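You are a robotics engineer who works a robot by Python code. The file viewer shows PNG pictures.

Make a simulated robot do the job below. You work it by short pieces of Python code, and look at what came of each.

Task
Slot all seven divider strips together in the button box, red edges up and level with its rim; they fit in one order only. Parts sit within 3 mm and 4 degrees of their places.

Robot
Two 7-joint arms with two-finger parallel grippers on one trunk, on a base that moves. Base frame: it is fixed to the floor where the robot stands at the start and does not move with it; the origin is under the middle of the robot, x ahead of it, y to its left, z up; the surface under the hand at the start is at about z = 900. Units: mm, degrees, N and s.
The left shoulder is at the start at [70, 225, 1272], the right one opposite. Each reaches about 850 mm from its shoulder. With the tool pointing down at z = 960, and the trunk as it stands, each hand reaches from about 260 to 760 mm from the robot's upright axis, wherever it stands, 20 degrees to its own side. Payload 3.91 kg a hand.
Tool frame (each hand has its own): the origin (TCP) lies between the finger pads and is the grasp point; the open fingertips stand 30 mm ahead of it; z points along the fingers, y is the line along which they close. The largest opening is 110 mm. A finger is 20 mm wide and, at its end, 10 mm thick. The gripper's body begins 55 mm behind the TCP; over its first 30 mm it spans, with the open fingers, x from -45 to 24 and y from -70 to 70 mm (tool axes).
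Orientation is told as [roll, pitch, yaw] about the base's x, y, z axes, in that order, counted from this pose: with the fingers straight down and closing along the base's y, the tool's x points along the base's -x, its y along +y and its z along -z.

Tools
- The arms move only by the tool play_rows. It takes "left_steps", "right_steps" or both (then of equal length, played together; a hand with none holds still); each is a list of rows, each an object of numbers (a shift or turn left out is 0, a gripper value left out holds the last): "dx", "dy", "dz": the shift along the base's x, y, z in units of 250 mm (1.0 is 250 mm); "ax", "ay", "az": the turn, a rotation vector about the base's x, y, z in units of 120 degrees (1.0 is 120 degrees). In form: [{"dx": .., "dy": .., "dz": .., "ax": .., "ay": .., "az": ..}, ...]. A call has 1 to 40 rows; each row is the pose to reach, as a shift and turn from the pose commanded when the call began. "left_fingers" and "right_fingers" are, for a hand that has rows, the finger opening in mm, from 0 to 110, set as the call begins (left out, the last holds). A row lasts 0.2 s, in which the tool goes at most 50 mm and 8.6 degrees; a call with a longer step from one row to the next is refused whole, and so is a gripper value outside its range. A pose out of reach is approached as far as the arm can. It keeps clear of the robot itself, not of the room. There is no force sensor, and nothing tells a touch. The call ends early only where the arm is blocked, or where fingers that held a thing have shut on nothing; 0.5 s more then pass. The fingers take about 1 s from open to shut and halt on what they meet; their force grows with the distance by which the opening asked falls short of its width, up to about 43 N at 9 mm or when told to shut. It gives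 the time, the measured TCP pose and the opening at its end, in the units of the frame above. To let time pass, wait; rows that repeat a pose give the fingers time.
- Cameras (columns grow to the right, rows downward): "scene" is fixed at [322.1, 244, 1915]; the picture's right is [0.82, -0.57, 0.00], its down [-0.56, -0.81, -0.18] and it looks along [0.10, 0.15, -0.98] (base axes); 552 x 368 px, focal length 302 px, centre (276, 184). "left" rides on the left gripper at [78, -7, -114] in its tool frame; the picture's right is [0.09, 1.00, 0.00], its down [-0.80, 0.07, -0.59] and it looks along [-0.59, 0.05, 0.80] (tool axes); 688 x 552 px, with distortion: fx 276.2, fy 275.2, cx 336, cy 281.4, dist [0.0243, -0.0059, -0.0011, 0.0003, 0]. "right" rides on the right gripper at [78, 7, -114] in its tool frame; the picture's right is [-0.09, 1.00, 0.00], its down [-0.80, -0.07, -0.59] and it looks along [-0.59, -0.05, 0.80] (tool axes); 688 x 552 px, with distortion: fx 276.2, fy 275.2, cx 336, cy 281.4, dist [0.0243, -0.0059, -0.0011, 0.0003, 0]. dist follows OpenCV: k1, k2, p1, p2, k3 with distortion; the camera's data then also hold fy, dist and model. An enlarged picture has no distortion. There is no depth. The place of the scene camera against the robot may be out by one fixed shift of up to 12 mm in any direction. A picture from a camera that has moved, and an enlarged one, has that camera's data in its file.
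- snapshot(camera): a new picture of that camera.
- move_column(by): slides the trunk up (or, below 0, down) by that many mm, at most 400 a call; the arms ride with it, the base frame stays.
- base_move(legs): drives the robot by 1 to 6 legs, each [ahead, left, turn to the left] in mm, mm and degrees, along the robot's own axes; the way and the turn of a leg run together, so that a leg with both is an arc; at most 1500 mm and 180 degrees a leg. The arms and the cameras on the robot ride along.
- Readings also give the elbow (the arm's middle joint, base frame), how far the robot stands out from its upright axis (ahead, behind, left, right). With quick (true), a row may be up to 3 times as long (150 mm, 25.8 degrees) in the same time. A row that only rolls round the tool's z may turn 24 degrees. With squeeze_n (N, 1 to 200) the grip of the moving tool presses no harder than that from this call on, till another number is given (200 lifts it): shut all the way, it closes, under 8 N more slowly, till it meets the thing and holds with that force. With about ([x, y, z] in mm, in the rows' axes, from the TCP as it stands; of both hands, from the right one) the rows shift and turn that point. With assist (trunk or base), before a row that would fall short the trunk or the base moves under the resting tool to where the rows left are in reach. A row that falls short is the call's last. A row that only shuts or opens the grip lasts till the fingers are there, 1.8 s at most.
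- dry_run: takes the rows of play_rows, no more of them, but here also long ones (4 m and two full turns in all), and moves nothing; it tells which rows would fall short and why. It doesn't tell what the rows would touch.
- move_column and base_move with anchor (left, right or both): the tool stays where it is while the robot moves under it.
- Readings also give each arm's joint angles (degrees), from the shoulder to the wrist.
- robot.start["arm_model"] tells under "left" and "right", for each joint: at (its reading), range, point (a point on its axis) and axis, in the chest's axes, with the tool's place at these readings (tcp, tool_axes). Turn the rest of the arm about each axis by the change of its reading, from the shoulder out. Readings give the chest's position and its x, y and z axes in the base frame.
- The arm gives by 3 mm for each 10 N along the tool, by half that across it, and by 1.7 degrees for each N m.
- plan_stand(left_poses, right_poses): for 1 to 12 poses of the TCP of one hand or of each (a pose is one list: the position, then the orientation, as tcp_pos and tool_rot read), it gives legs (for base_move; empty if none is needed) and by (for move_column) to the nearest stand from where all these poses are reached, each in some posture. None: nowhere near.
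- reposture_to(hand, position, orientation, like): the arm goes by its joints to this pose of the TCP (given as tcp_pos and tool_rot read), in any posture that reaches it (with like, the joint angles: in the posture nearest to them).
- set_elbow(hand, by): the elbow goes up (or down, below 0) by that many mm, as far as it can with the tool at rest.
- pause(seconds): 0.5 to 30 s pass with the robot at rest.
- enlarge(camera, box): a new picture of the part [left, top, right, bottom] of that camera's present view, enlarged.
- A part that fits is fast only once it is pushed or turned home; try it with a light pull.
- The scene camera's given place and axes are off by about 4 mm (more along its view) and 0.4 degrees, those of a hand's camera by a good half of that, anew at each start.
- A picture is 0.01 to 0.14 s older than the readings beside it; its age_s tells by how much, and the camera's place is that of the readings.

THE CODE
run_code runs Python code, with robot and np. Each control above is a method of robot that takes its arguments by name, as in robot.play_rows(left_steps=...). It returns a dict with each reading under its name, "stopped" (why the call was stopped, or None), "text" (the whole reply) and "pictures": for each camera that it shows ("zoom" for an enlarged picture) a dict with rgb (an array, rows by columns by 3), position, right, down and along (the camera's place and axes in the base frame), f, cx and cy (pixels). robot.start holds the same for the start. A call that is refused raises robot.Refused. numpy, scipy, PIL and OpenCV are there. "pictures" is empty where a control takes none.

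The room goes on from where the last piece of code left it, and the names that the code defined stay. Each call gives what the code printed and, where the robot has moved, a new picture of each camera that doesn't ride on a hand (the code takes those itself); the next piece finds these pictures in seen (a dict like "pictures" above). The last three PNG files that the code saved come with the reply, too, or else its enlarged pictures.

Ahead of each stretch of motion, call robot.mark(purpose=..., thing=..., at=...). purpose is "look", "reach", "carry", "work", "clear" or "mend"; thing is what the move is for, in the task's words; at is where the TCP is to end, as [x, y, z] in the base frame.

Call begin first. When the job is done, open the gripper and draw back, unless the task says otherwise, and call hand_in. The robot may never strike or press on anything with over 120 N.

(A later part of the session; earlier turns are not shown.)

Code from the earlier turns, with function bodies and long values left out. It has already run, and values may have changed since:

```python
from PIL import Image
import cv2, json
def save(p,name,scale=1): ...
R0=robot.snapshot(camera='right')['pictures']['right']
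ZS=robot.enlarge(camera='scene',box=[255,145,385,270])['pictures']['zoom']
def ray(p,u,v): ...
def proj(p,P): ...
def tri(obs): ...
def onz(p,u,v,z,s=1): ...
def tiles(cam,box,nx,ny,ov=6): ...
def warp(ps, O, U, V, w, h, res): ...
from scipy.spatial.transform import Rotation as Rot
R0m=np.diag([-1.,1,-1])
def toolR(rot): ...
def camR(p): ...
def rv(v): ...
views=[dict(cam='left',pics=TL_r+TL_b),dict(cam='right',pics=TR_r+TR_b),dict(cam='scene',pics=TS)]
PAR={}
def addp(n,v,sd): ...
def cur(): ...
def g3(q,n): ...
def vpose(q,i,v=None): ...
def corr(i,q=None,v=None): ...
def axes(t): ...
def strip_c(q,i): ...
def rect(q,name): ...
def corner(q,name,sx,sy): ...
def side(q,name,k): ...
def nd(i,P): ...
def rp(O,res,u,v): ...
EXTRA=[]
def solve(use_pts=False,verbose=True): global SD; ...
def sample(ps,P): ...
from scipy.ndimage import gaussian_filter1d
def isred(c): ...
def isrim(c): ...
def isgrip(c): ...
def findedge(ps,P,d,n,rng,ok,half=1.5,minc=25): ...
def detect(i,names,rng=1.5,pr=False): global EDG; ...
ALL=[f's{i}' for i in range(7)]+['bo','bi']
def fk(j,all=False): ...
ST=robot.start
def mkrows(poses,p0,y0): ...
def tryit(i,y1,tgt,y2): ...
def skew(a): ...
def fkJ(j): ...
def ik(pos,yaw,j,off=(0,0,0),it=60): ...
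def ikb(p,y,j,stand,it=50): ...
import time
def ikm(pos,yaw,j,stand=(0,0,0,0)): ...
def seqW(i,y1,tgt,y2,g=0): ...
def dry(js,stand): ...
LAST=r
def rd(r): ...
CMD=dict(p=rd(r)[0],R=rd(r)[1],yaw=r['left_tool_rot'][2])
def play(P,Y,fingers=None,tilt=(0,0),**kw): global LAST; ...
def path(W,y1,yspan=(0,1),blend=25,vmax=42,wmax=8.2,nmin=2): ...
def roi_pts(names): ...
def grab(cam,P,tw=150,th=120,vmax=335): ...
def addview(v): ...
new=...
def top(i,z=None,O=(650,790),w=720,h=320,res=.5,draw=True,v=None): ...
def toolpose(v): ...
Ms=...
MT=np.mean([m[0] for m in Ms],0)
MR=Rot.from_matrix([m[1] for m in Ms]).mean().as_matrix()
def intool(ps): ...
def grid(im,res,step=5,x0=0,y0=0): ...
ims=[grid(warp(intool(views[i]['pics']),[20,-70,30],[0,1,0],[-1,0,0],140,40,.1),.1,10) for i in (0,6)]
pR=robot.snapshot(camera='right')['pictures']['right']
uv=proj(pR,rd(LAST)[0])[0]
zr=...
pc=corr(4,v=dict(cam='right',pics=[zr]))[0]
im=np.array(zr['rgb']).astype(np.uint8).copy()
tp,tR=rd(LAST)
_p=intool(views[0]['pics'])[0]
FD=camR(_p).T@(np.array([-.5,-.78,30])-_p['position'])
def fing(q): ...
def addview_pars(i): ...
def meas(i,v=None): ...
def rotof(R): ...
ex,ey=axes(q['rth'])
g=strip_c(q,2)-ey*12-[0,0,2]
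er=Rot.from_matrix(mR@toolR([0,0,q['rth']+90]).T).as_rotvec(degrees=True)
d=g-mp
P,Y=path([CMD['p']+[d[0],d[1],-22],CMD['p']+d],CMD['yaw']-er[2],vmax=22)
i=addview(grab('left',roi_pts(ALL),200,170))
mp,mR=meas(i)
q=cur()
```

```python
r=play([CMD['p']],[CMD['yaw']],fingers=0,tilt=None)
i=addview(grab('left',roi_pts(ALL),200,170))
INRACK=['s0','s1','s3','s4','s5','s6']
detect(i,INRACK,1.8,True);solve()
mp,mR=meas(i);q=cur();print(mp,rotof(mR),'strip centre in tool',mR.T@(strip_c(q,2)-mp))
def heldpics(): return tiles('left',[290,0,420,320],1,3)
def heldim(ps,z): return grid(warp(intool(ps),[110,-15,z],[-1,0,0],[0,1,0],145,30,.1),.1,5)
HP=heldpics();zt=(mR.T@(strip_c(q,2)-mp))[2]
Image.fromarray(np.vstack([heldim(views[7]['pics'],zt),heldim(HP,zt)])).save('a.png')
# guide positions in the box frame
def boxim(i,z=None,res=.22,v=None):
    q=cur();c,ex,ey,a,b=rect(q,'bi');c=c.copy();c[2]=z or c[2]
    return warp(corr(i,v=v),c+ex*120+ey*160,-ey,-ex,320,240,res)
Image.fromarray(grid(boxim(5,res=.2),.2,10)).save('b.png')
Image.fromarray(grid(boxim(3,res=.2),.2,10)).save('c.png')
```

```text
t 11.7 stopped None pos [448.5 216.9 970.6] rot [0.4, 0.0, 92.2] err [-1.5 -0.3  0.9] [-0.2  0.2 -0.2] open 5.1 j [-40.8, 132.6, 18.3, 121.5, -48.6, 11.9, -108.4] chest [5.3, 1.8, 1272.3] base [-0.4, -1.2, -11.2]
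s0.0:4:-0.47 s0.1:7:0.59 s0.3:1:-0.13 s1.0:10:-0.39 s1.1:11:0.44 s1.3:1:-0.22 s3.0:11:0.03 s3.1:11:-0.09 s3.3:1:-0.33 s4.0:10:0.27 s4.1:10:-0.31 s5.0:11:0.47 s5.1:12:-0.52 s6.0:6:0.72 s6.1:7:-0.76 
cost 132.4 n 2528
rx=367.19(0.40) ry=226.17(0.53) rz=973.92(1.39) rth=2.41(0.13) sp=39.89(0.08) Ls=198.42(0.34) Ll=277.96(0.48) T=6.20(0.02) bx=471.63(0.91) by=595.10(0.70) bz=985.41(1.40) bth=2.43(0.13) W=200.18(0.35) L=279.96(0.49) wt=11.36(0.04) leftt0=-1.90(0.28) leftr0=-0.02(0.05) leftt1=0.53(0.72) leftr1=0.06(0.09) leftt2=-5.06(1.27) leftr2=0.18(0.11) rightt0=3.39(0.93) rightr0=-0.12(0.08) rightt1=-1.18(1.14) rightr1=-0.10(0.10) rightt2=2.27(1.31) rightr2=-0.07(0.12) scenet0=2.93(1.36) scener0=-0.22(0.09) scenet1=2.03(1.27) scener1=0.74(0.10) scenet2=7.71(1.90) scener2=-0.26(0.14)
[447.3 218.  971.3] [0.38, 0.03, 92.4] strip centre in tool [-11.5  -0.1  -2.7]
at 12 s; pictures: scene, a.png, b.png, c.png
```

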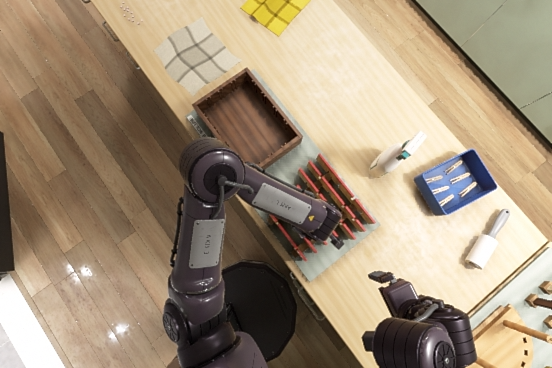

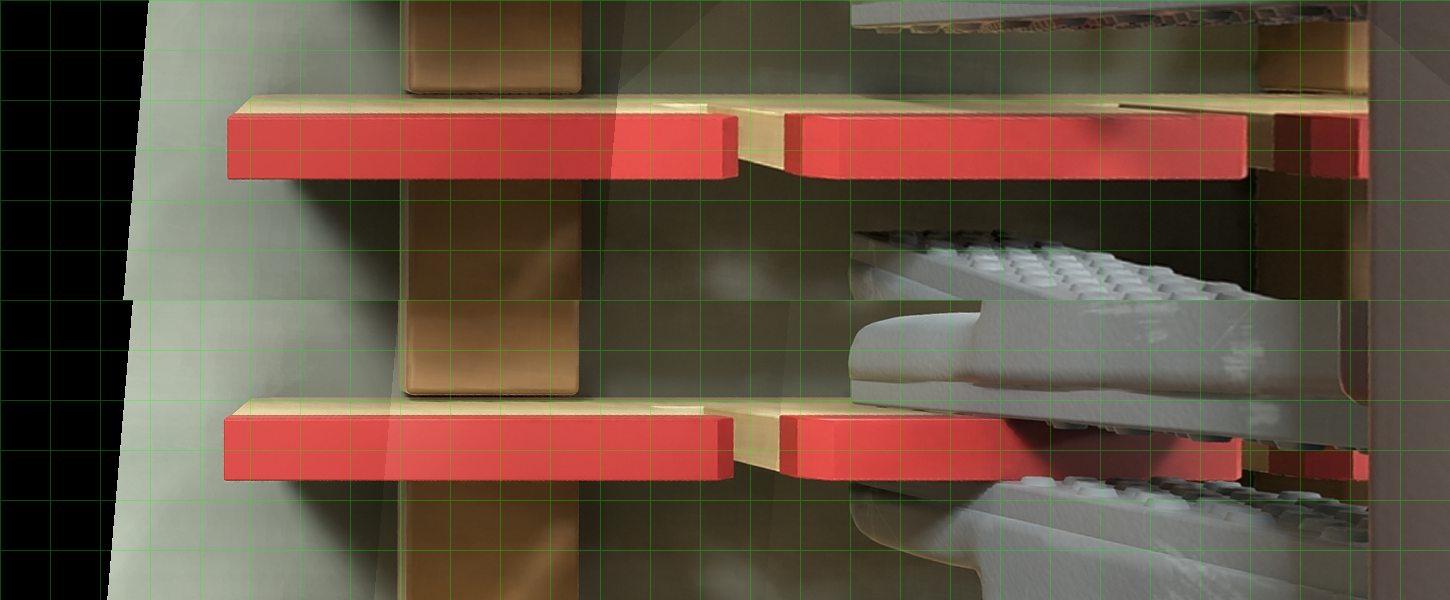

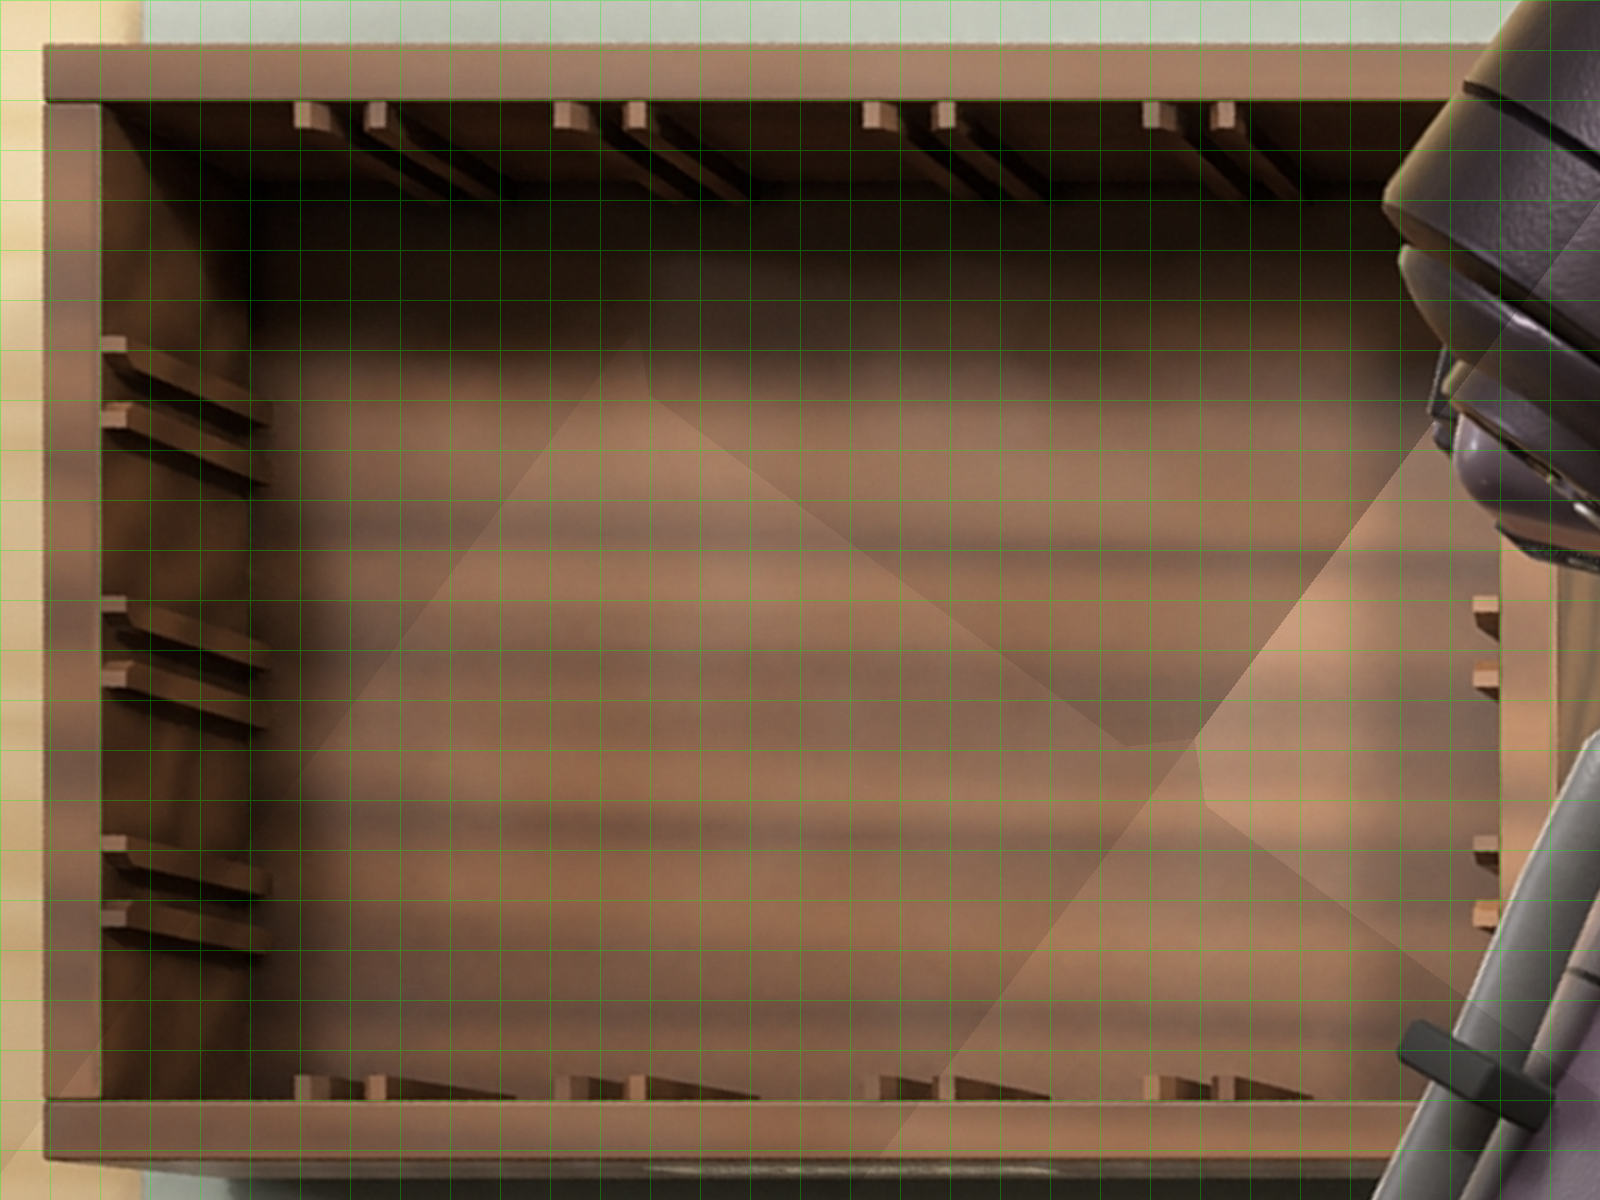

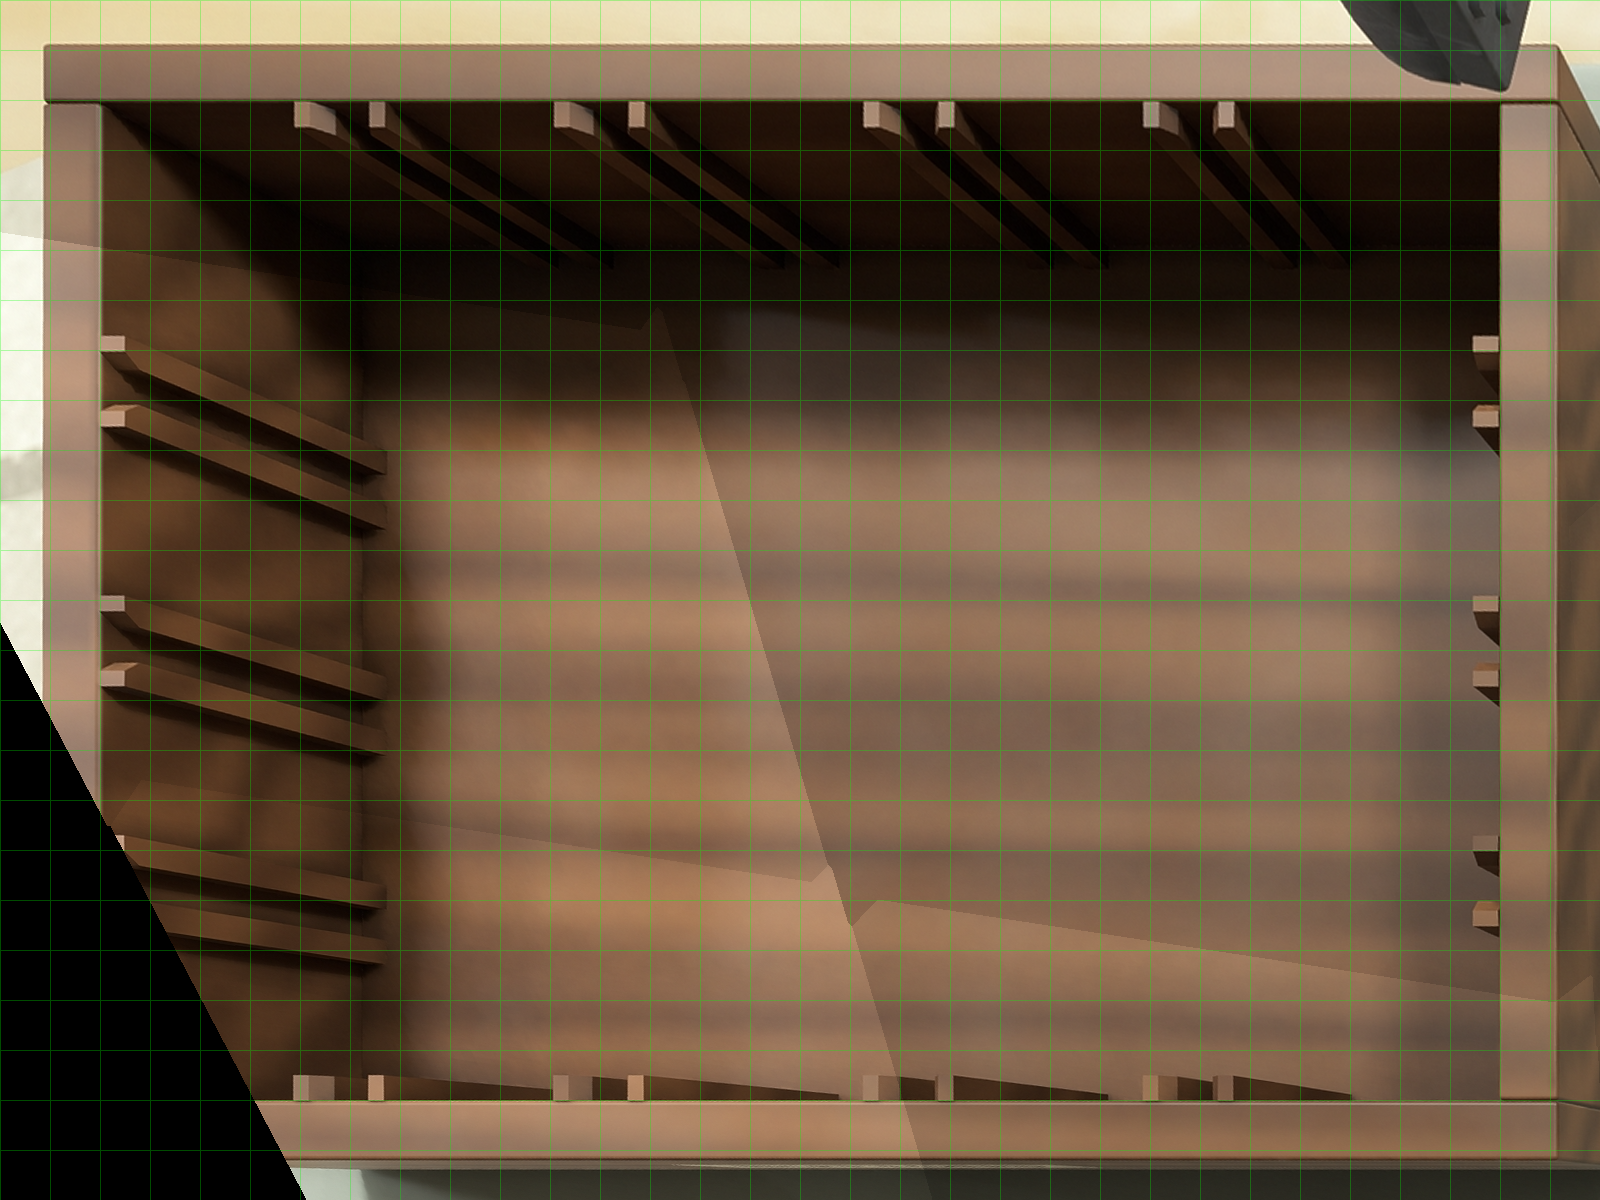

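```python
Py=[92.1,40.1,-21.85,-77.8];Qx=[-56.05,-8.05,43.95]
def boxpt(x,y,z=0):
    q=cur();c,ex,ey,_,_=rect(q,'bi');return c+ex*x+ey*y+[0,0,z]
HOLD=dict(c=np.array([-11.65,-0.1,-2.7]),R=mR.T@toolR([0,0,q['rth']+90]))   # strip top centre and axes in the tool frame
def target(x,y,yaw,up=0):
    R=toolR([0,0,cur()['bth']+yaw])@HOLD['R'].T;return boxpt(x,y,up)-R@HOLD['c'],R
OFF=CMD['p']-mp;print(OFF)
tg,tR=target(0,Py[2],-180)
robot.mark(purpose='carry',thing='divider strip with three top slots',at=[float(v) for v in tg])
up=CMD['p'].copy();up[2]=1072;h=tg+OFF*.5+[0,0,69];h2=h.copy();h2[2]=1072
P,Y=path([up,h2,h],q['bth']-180,yspan=(85,-15),blend=28)
tl=Rot.from_matrix(tR@toolR([0,0,q['bth']-180]).T).as_rotvec(degrees=True);print(len(P),tl.round(2).tolist())
r=play(P,Y,tilt=(0,0))
def boxview(rng=2.0):
    i=addview(grab('left',roi_pts(['bo']),200,170));detect(i,['bo','bi'],rng,True);solve(verbose=False);detect(i,['bo','bi'],1.,True);solve();return i
i=boxview()
mp,mR=meas(i);tg,tR=target(0,Py[2],-180);print(mp,rotof(mR),'to go',tg-mp,Rot.from_matrix(tR@mR.T).as_rotvec(degrees=True).round(2).tolist())
HP2=heldpics();Image.fromarray(np.vstack([heldim(HP,zt),heldim(HP2,zt)])).save('a.png')
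Image.fromarray(grid(boxim(i,res=.25),.25,10)).save('b.png');save(views[i]['full'],'c.png',1.5)
```

```text
[ 2.7 -0.8 -1.5]
15 [-0.38, -0.04, -0.01]
t 15.3 stopped None pos [ 484.4  573.8 1053.8] rot [-0.1, 0.2, -177.8] err [-1.1  0.6  2.9] [ 0.1 -0.2 -0.2] open 5.1 j [-13.0, 115.0, -14.0, 74.1, -68.8, 30.7, -86.7] chest [4.5, 2.9, 1272.9] base [-0.5, -1.2, -11.2]
bo.0:20:1.32 bo.2:16:0.20 bo.3:19:0.37 bi.0:23:-1.25 bi.2:16:0.24 bi.3:14:-0.08 
bo.0:19:0.02 bo.2:19:0.21 bo.3:19:0.13 bi.0:24:0.01 bi.2:15:0.21 bi.3:15:0.12 
cost 137.7 n 2645
rx=367.32(0.37) ry=226.41(0.42) rz=973.78(1.32) rth=2.31(0.10) sp=39.88(0.07) Ls=198.37(0.30) Ll=277.88(0.42) T=6.19(0.02) bx=472.33(0.58) by=595.08(0.51) bz=985.27(1.32) bth=2.34(0.10) W=200.11(0.30) L=279.87(0.42) wt=11.39(0.04) leftt0=-1.80(0.26) leftr0=-0.03(0.05) leftt1=0.56(0.73) leftr1=0.01(0.07) leftt2=-4.73(1.21) leftr2=0.25(0.09) rightt0=3.59(0.90) rightr0=-0.12(0.08) rightt1=-1.51(1.09) rightr1=-0.14(0.09) rightt2=2.34(1.31) rightr2=-0.00(0.10) scenet0=2.86(1.34) scener0=-0.22(0.09) scenet1=1.87(1.25) scener1=0.75(0.09) scenet2=8.14(1.84) scener2=-0.17(0.11)
[ 484.3  573.  1053.8] [-0.19, 0.15, -177.66] to go [  0.5   0.6 -71.2] [-0.57, 0.1, -0.01]
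at 15 s; pictures: scene, a.png, b.png, c.png
```

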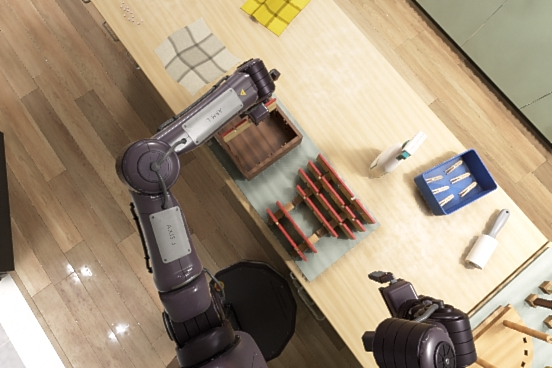

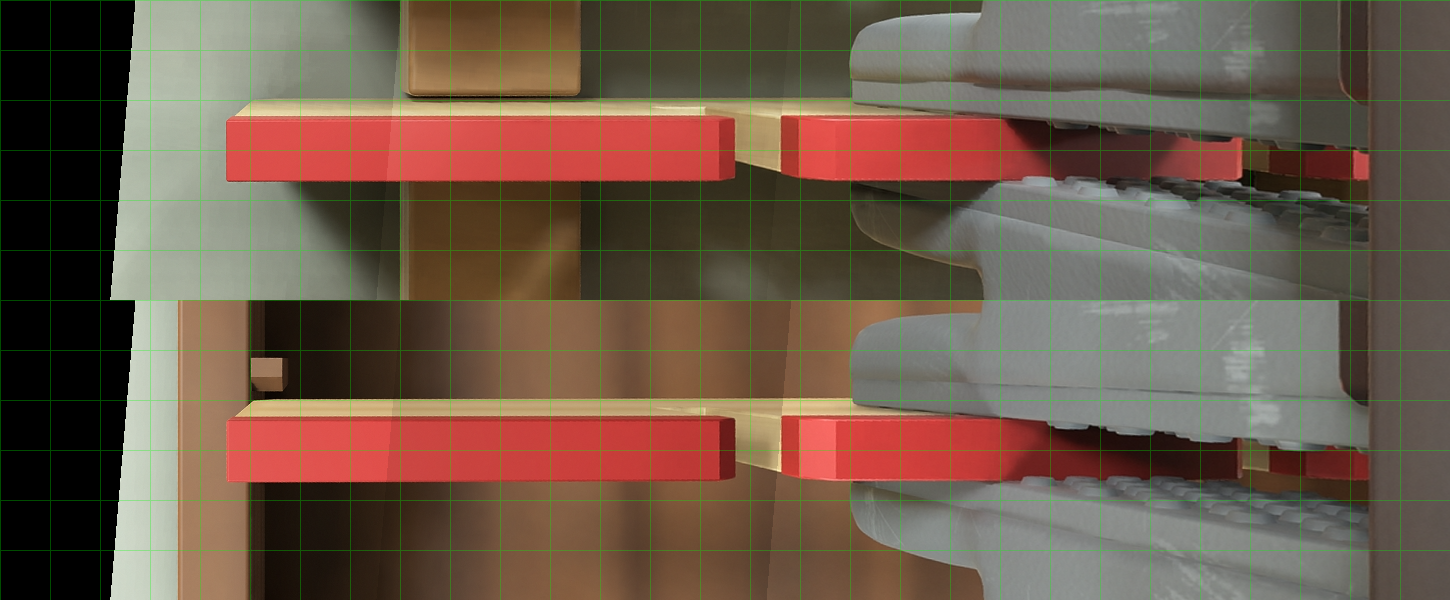

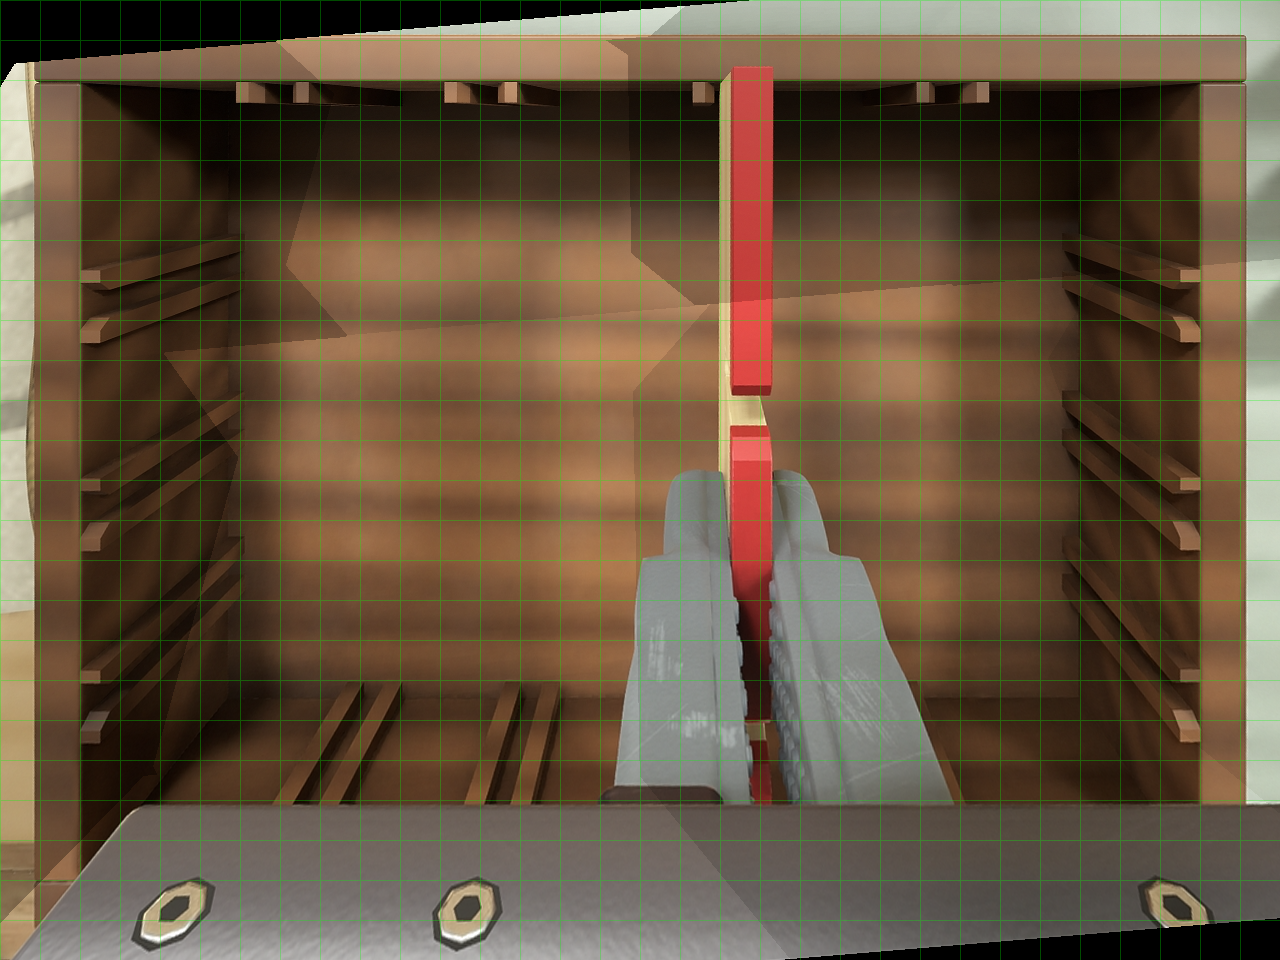

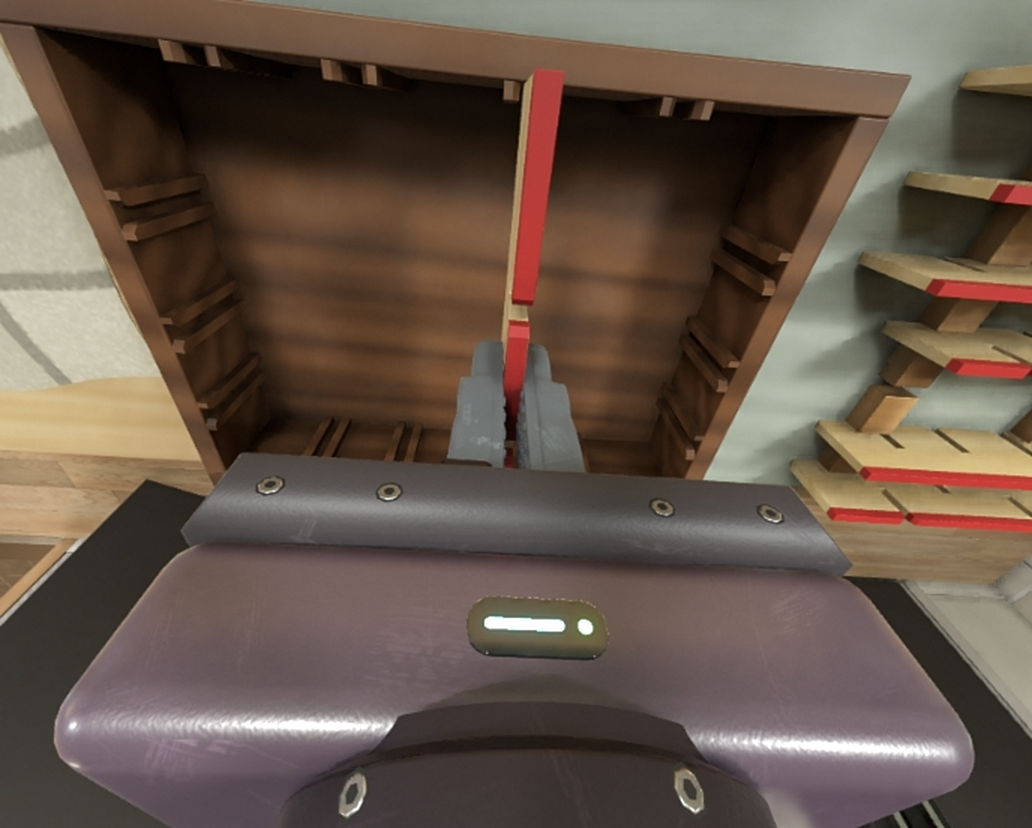

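```python
def holdR(mR,yaw):
    a=Rot.from_matrix(mR.T@toolR([0,0,yaw])).as_rotvec(degrees=True);return rv([0,a[1],0])
HOLD['R']=holdR(meas(8)[1],cur()['rth']+90)
def down(dz,step=11,dxy=(0,0),dyaw=0,tilt=None,first=None):
    n=max(1,int(np.ceil((abs(dz)-(first or 0))/step)))
    zs=list(np.linspace(-(first or 0),dz,n+1)[0 if first else 1:])
    return play([CMD['p']+[dxy[0],dxy[1],z] for z in zs],[CMD['yaw']+dyaw]*len(zs),tilt=tilt)
def curtilt(): return Rot.from_matrix(CMD['R']@toolR([0,0,CMD['yaw']]).T).as_rotvec(degrees=True)[:2]
def zerr(): return rd(LAST)[0][2]-CMD['p'][2]
mp,mR=meas(9);tg,tR=target(0,Py[2],-180);d=tg-mp;er=Rot.from_matrix(tR@mR.T).as_rotvec(degrees=True);print(d,er.round(2).tolist())
robot.mark(purpose='work',thing='divider strip with three top slots',at=[float(v) for v in tg])
z0=zerr()
r=down(d[2]+47,10,d[:2],er[2],tuple(curtilt()+er[:2]),first=6)
if r['stopped'] is None and zerr()-z0<1.5:
    r=down(-48,13)
i=addview(grab('left',roi_pts(['bo']),200,170));detect(i,['bo','bi'],1.8,True);solve(verbose=False)
mp,mR=meas(i);tg,tR=target(0,Py[2],-180);print(mp,rotof(mR),'to go',tg-mp)
HP2=heldpics();Image.fromarray(np.vstack([heldim(HP,zt),heldim(HP2,zt)])).save('a.png')
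Image.fromarray(grid(boxim(i,res=.25),.25,10)).save('b.png');save(views[i]['full'],'c.png',1.5)
```

```text
[  0.5   0.6 -71.2] [-0.19, 0.11, 0.0]
t 16.3 stopped None pos [ 484.9  573.8 1028.7] rot [0.0, 0.1, -177.8] err [-1.2 -0.1  2. ] [ 0.2 -0.2 -0.2] open 5.1 j [-15.8, 113.0, -13.2, 73.9, -66.3, 29.2, -85.8] chest [4.5, 3.3, 1272.9] base [-0.4, -1.2, -11.2]
t 17.5 stopped None pos [486.9 575.  982.6] rot [-0.1, 0.0, -177.7] err [0.8 1.1 3.9] [ 0.3 -0.1 -0.1] open 5.1 j [-25.2, 110.2, -8.8, 72.5, -60.7, 27.4, -83.7] chest [4.1, 2.3, 1272.1] base [-0.5, -1.2, -11.2]
bo.0:6:1.24 bo.2:5:0.33 bo.3:9:-0.85 bi.0:18:-1.26 bi.2:4:0.36 bi.3:5:1.31 
[486.  573.6 983.2] [-0.08, 0.02, -177.63] to go [-0.8  0.2 -1. ]
at 18 s; pictures: scene, a.png, b.png, c.png
```

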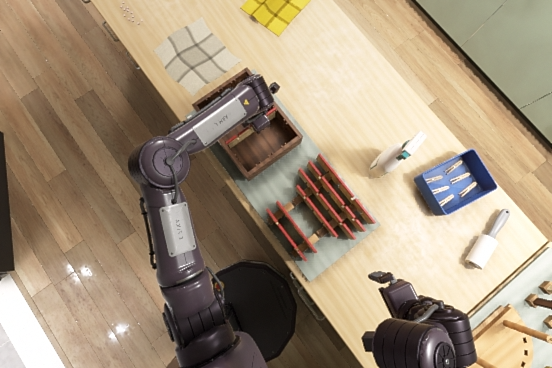

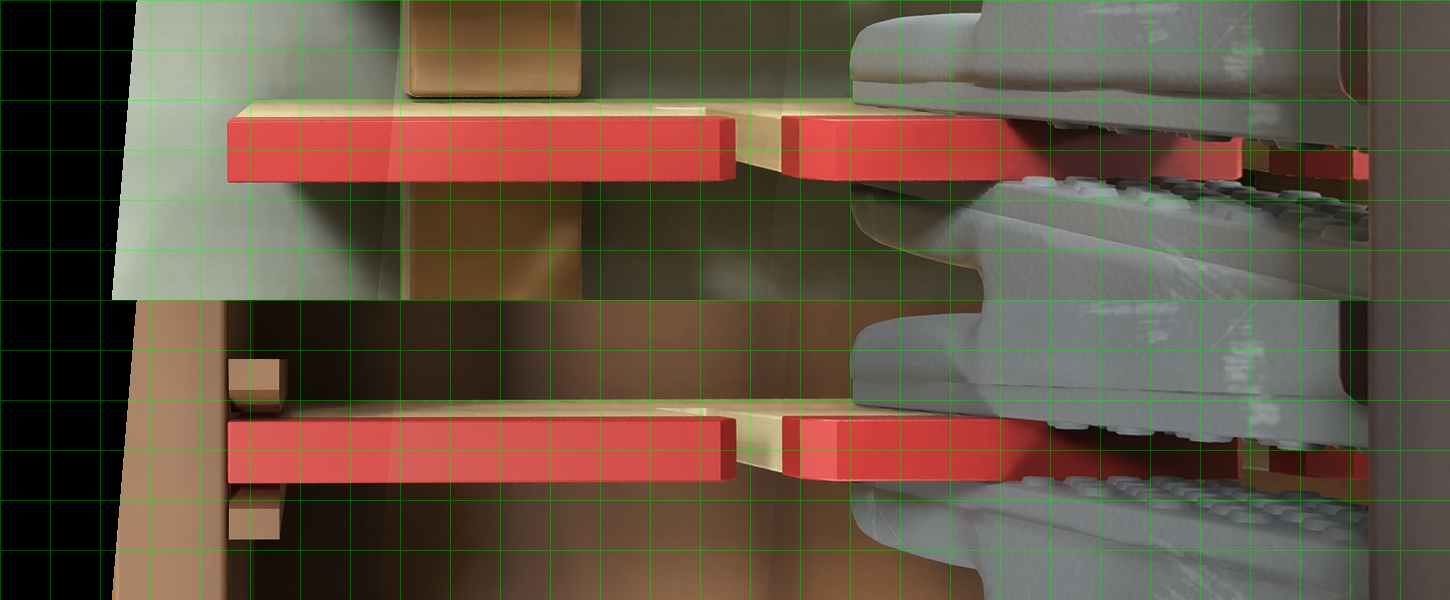

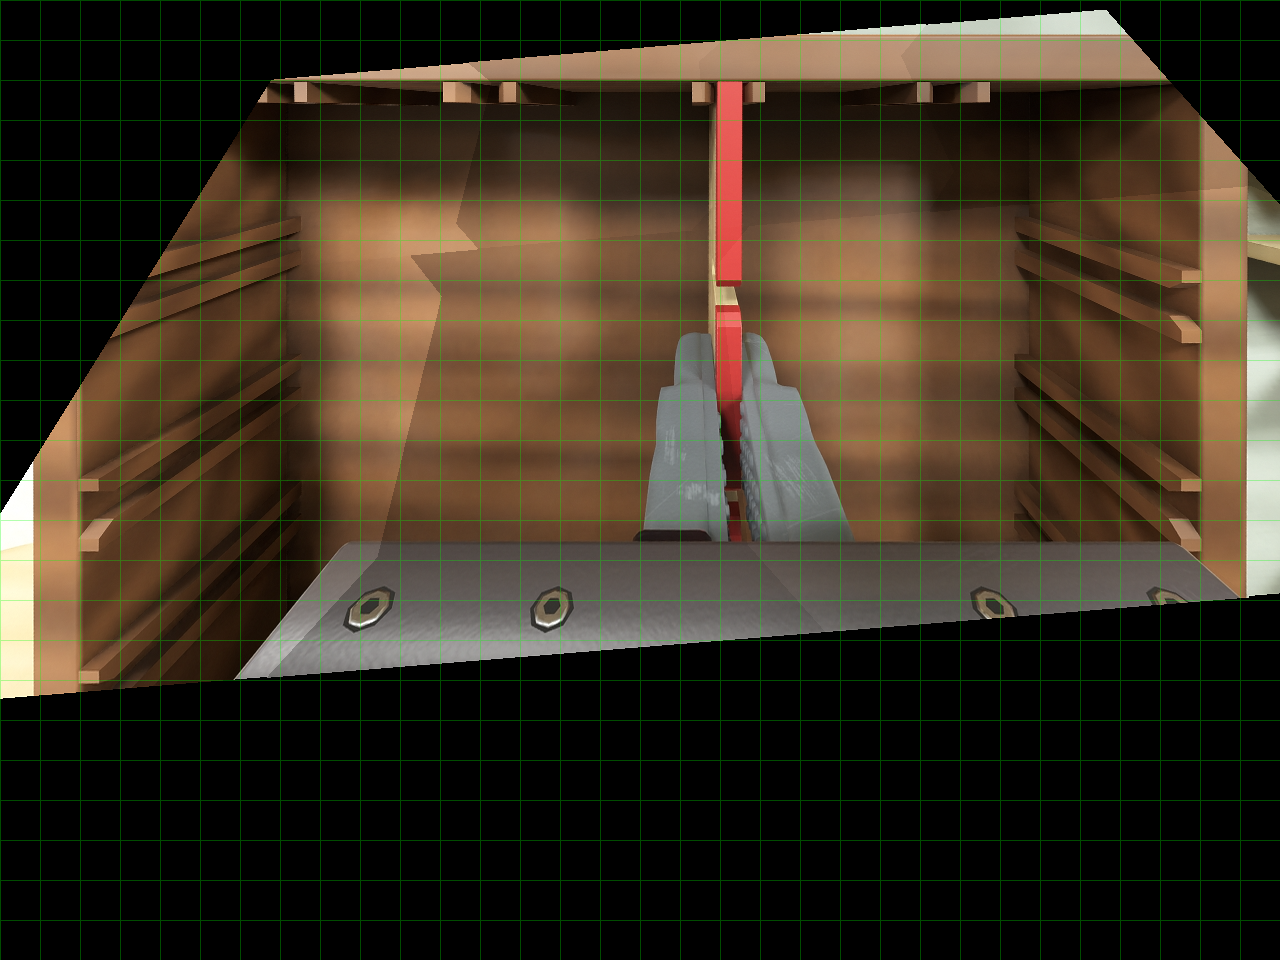

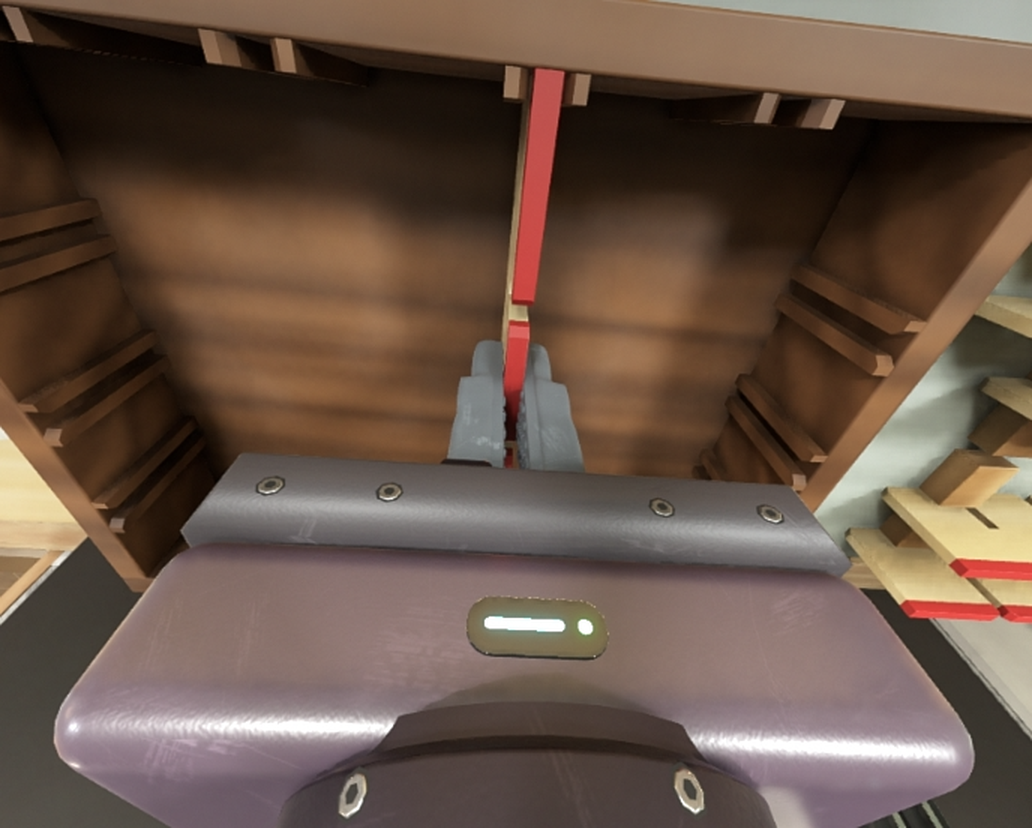

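```python
def shift(ps0,ps1,z):
    a,b=[cv2.cvtColor(warp(intool(ps),[92,-70,z],[-1,0,0],[0,1,0],16,140,.1),cv2.COLOR_RGB2GRAY).astype(np.float32) for ps in (ps0,ps1)]
    out=[]
    for y0,y1 in ((0,250),(1130,1400)):
        pa,pb=[gaussian_filter1d(m[y0:y1,55:90].mean(1),1.5,order=1) for m in (a,b)]
        c=np.correlate(pb,pa,'full');k=np.argmax(c);k=k+.5*(c[k-1]-c[k+1])/(c[k-1]-2*c[k]+c[k+1])-(len(pa)-1);out.append(k*.1)
    return out,'rise',-(out[1]-out[0])/118*115.5
r=down(-3,3,(-.7,0))
v=grab('left',roi_pts(['bo']),200,170);print(shift(views[10]['pics'],v['pics'],zt))
HP3=heldpics();Image.fromarray(np.vstack([heldim(HP2,zt),heldim(HP3,zt)])).save('a.png')
```

```text
t 17.9 stopped None pos [486.9 575.  982.6] rot [-0.1, 0.0, -177.7] err [1.5 1.1 6.9] [ 0.3 -0.1 -0.1] open 5.1 j [-25.5, 110.2, -8.7, 72.4, -60.6, 27.5, -83.6] chest [3.7, 1.9, 1272.2] base [-0.5, -1.2, -11.2]
([np.float64(-0.019491836428642273), np.float64(-0.00892360657453537)], 'rise', np.float64(-0.010344326679231757))
at 18 s; pictures: scene, a.png
```

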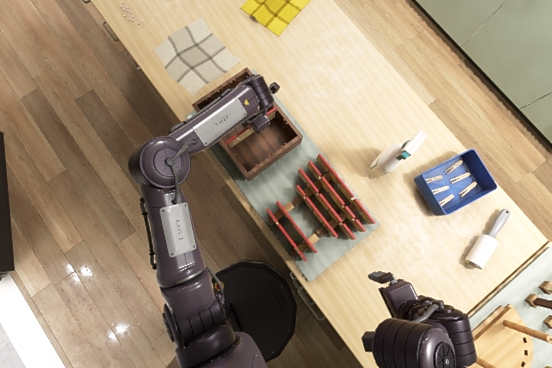

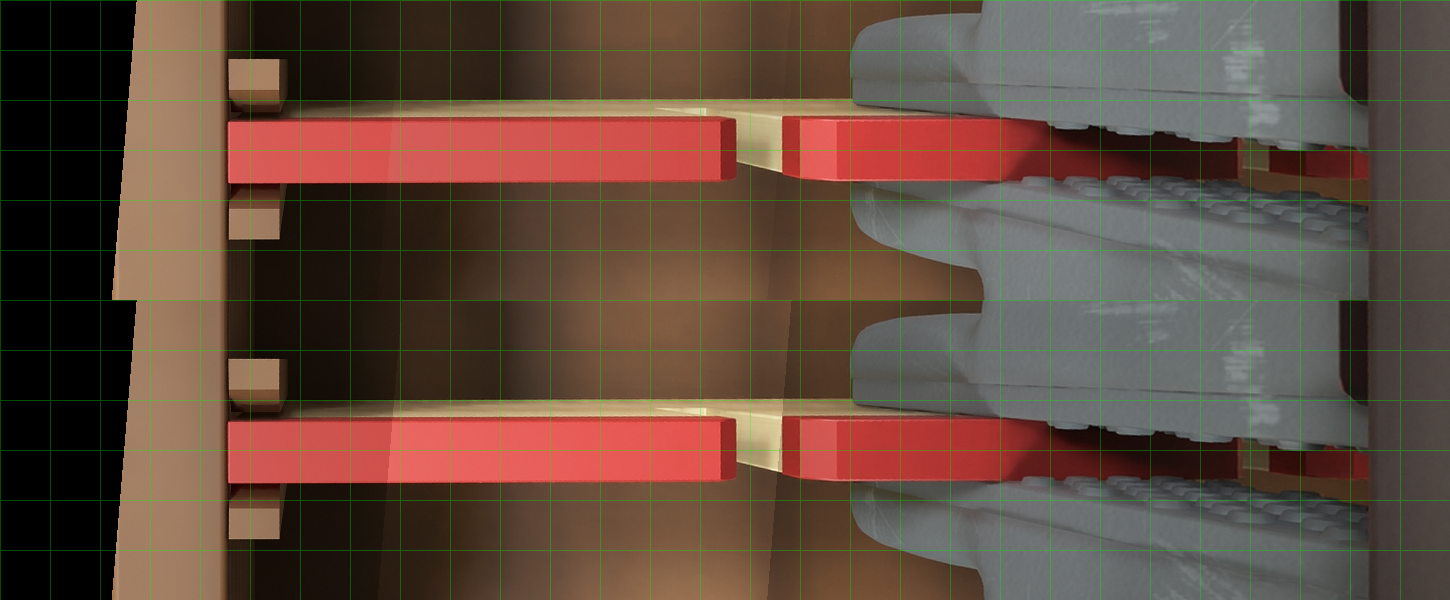

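```python
r=play([CMD['p']+[0,0,7]],[CMD['yaw']],tilt=None)
v=grab('left',roi_pts(['bo']),200,170);print(shift(views[10]['pics'],v['pics'],zt))
HP3=heldpics();Image.fromarray(np.vstack([heldim(HP2,zt),heldim(HP3,zt)])).save('a.png')
```

```text
t 18.7 stopped None pos [485.6 573.3 983.4] rot [0.0, 0.0, -177.7] err [ 0.2 -0.6  0.7] [ 0.2 -0.1 -0.1] open 5.1 j [-23.3, 110.0, -9.9, 73.2, -61.2, 27.0, -83.7] chest [4.4, 3.4, 1272.4] base [-0.4, -1.2, -11.2]
([np.float64(0.2170033559203148), np.float64(-1.0754713729023935)], 'rise', np.float64(1.2650917896527356))
at 19 s; pictures: scene, a.png
```

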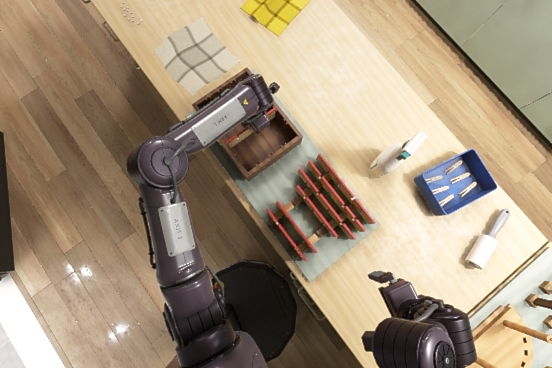

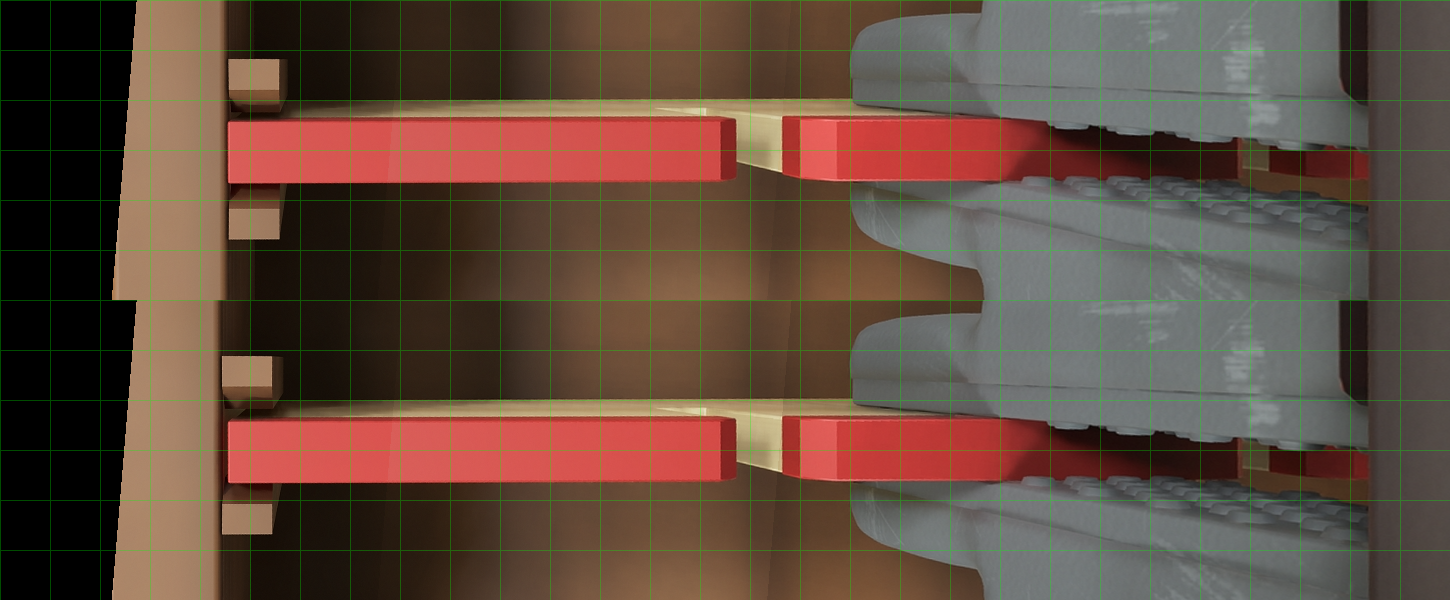

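```python
r=play([CMD['p']+[0,0,-4]],[CMD['yaw']],tilt=None)
def mk(p,t,a): robot.mark(purpose=p,thing=t,at=[float(v) for v in a])
def graspt(k,gy):
    q=cur();return strip_c(q,k)+axes(q['rth'])[1]*gy-[0,0,2.5]
def release_and_reach(prev,k,gy,yaw,name):
    mk('clear',prev,CMD['p']+[0,0,50])
    play([CMD['p']],[CMD['yaw']],fingers=22,tilt=None)
    assert LAST['left_opening']>15
    g=graspt(k,gy);mk('reach',name,g)
    up=CMD['p'].copy();up[2]=1055;h=g+[1.5,0,48];h2=h.copy();h2[2]=1050
    P,Y=path([up,h2,h],cur()['rth']+yaw,yspan=(50,-10),blend=30)
    play(P,Y)
    return rackview()
def rackview():
    i=addview(grab('left',roi_pts(INRACK),200,170));detect(i,INRACK,2.2);solve(verbose=False);detect(i,INRACK,1.,True);solve(verbose=False);return i
NAMES={2:'divider strip with three top slots',5:'long divider strip with one bottom slot',0:'short divider strip with one bottom slot',4:'long divider strip with two bottom slots',3:'short divider strip with two bottom slots',6:'long divider strip with three bottom slots',1:'short divider strip with three bottom slots'}
t0=time.time()
i=release_and_reach(NAMES[2],5,-4,-270,NAMES[5])
mp,mR=meas(i);print(mp,rotof(mR),graspt(5,-4)-mp,time.time()-t0)
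save(views[i]['full'],'a.png',1.5);Image.fromarray(top(i,O=(720,420),w=400,h=400,res=.4)).save('b.png')
v=grab('scene',roi_pts(['bo']));Image.fromarray(boxim(5,res=.3,v=v)).save('c.png')
print('bottle',tri([(ZS,975,195,2.2),(R0,622,425,1.5)]),onz(ZS,985,165,905,2.2))
```

```text
t 19.2 stopped None pos [486.  574.2 983.2] rot [-0.1, 0.0, -177.7] err [0.6 0.3 4.5] [ 0.3 -0.1 -0.1] open 5.1 j [-24.6, 110.1, -9.3, 72.8, -60.8, 27.2, -83.6] chest [2.6, 2.3, 1273.0] base [-0.5, -1.2, -11.2]
t 20.2 stopped None pos [486.1 572.9 980.3] rot [0.1, -0.1, -177.8] err [ 0.7 -1.   1.6] [ 0.1 -0.  -0.2] open 22.3 j [-24.4, 109.9, -9.4, 73.1, -60.7, 26.9, -83.5] chest [4.1, 2.7, 1272.3] base [-0.4, -1.2, -11.2]
t 23.6 stopped None pos [ 567.2  231.4 1020. ] rot [0.1, 0.0, 92.3] err [-1.2  0.9  1. ] [-0.   0.1  0. ] open 22.3 j [-48.1, 138.3, 27.9, 96.0, -56.0, 26.5, -120.9] chest [5.5, 3.0, 1272.8] base [-0.4, -1.2, -11.2]
s0.0:12:0.12 s0.1:12:0.02 s1.1:15:0.06 s3.0:14:0.02 s3.1:15:0.04 s3.3:1:-0.01 s4.0:11:0.03 s4.1:11:0.04 s5.0:11:0.15 s5.1:15:0.07 s6.0:14:-0.08 s6.1:13:-0.04 
[ 565.8  231.5 1020.2] [0.04, -0.03, 92.34] [  1.1  -1.  -49.2] 8.333690166473389
bottle (array([723.3, 224.4, 917.6]), array([0.3, 0.3])) [743.  233.6 905. ]
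at 24 s; pictures: scene, a.png, b.png, c.png
```

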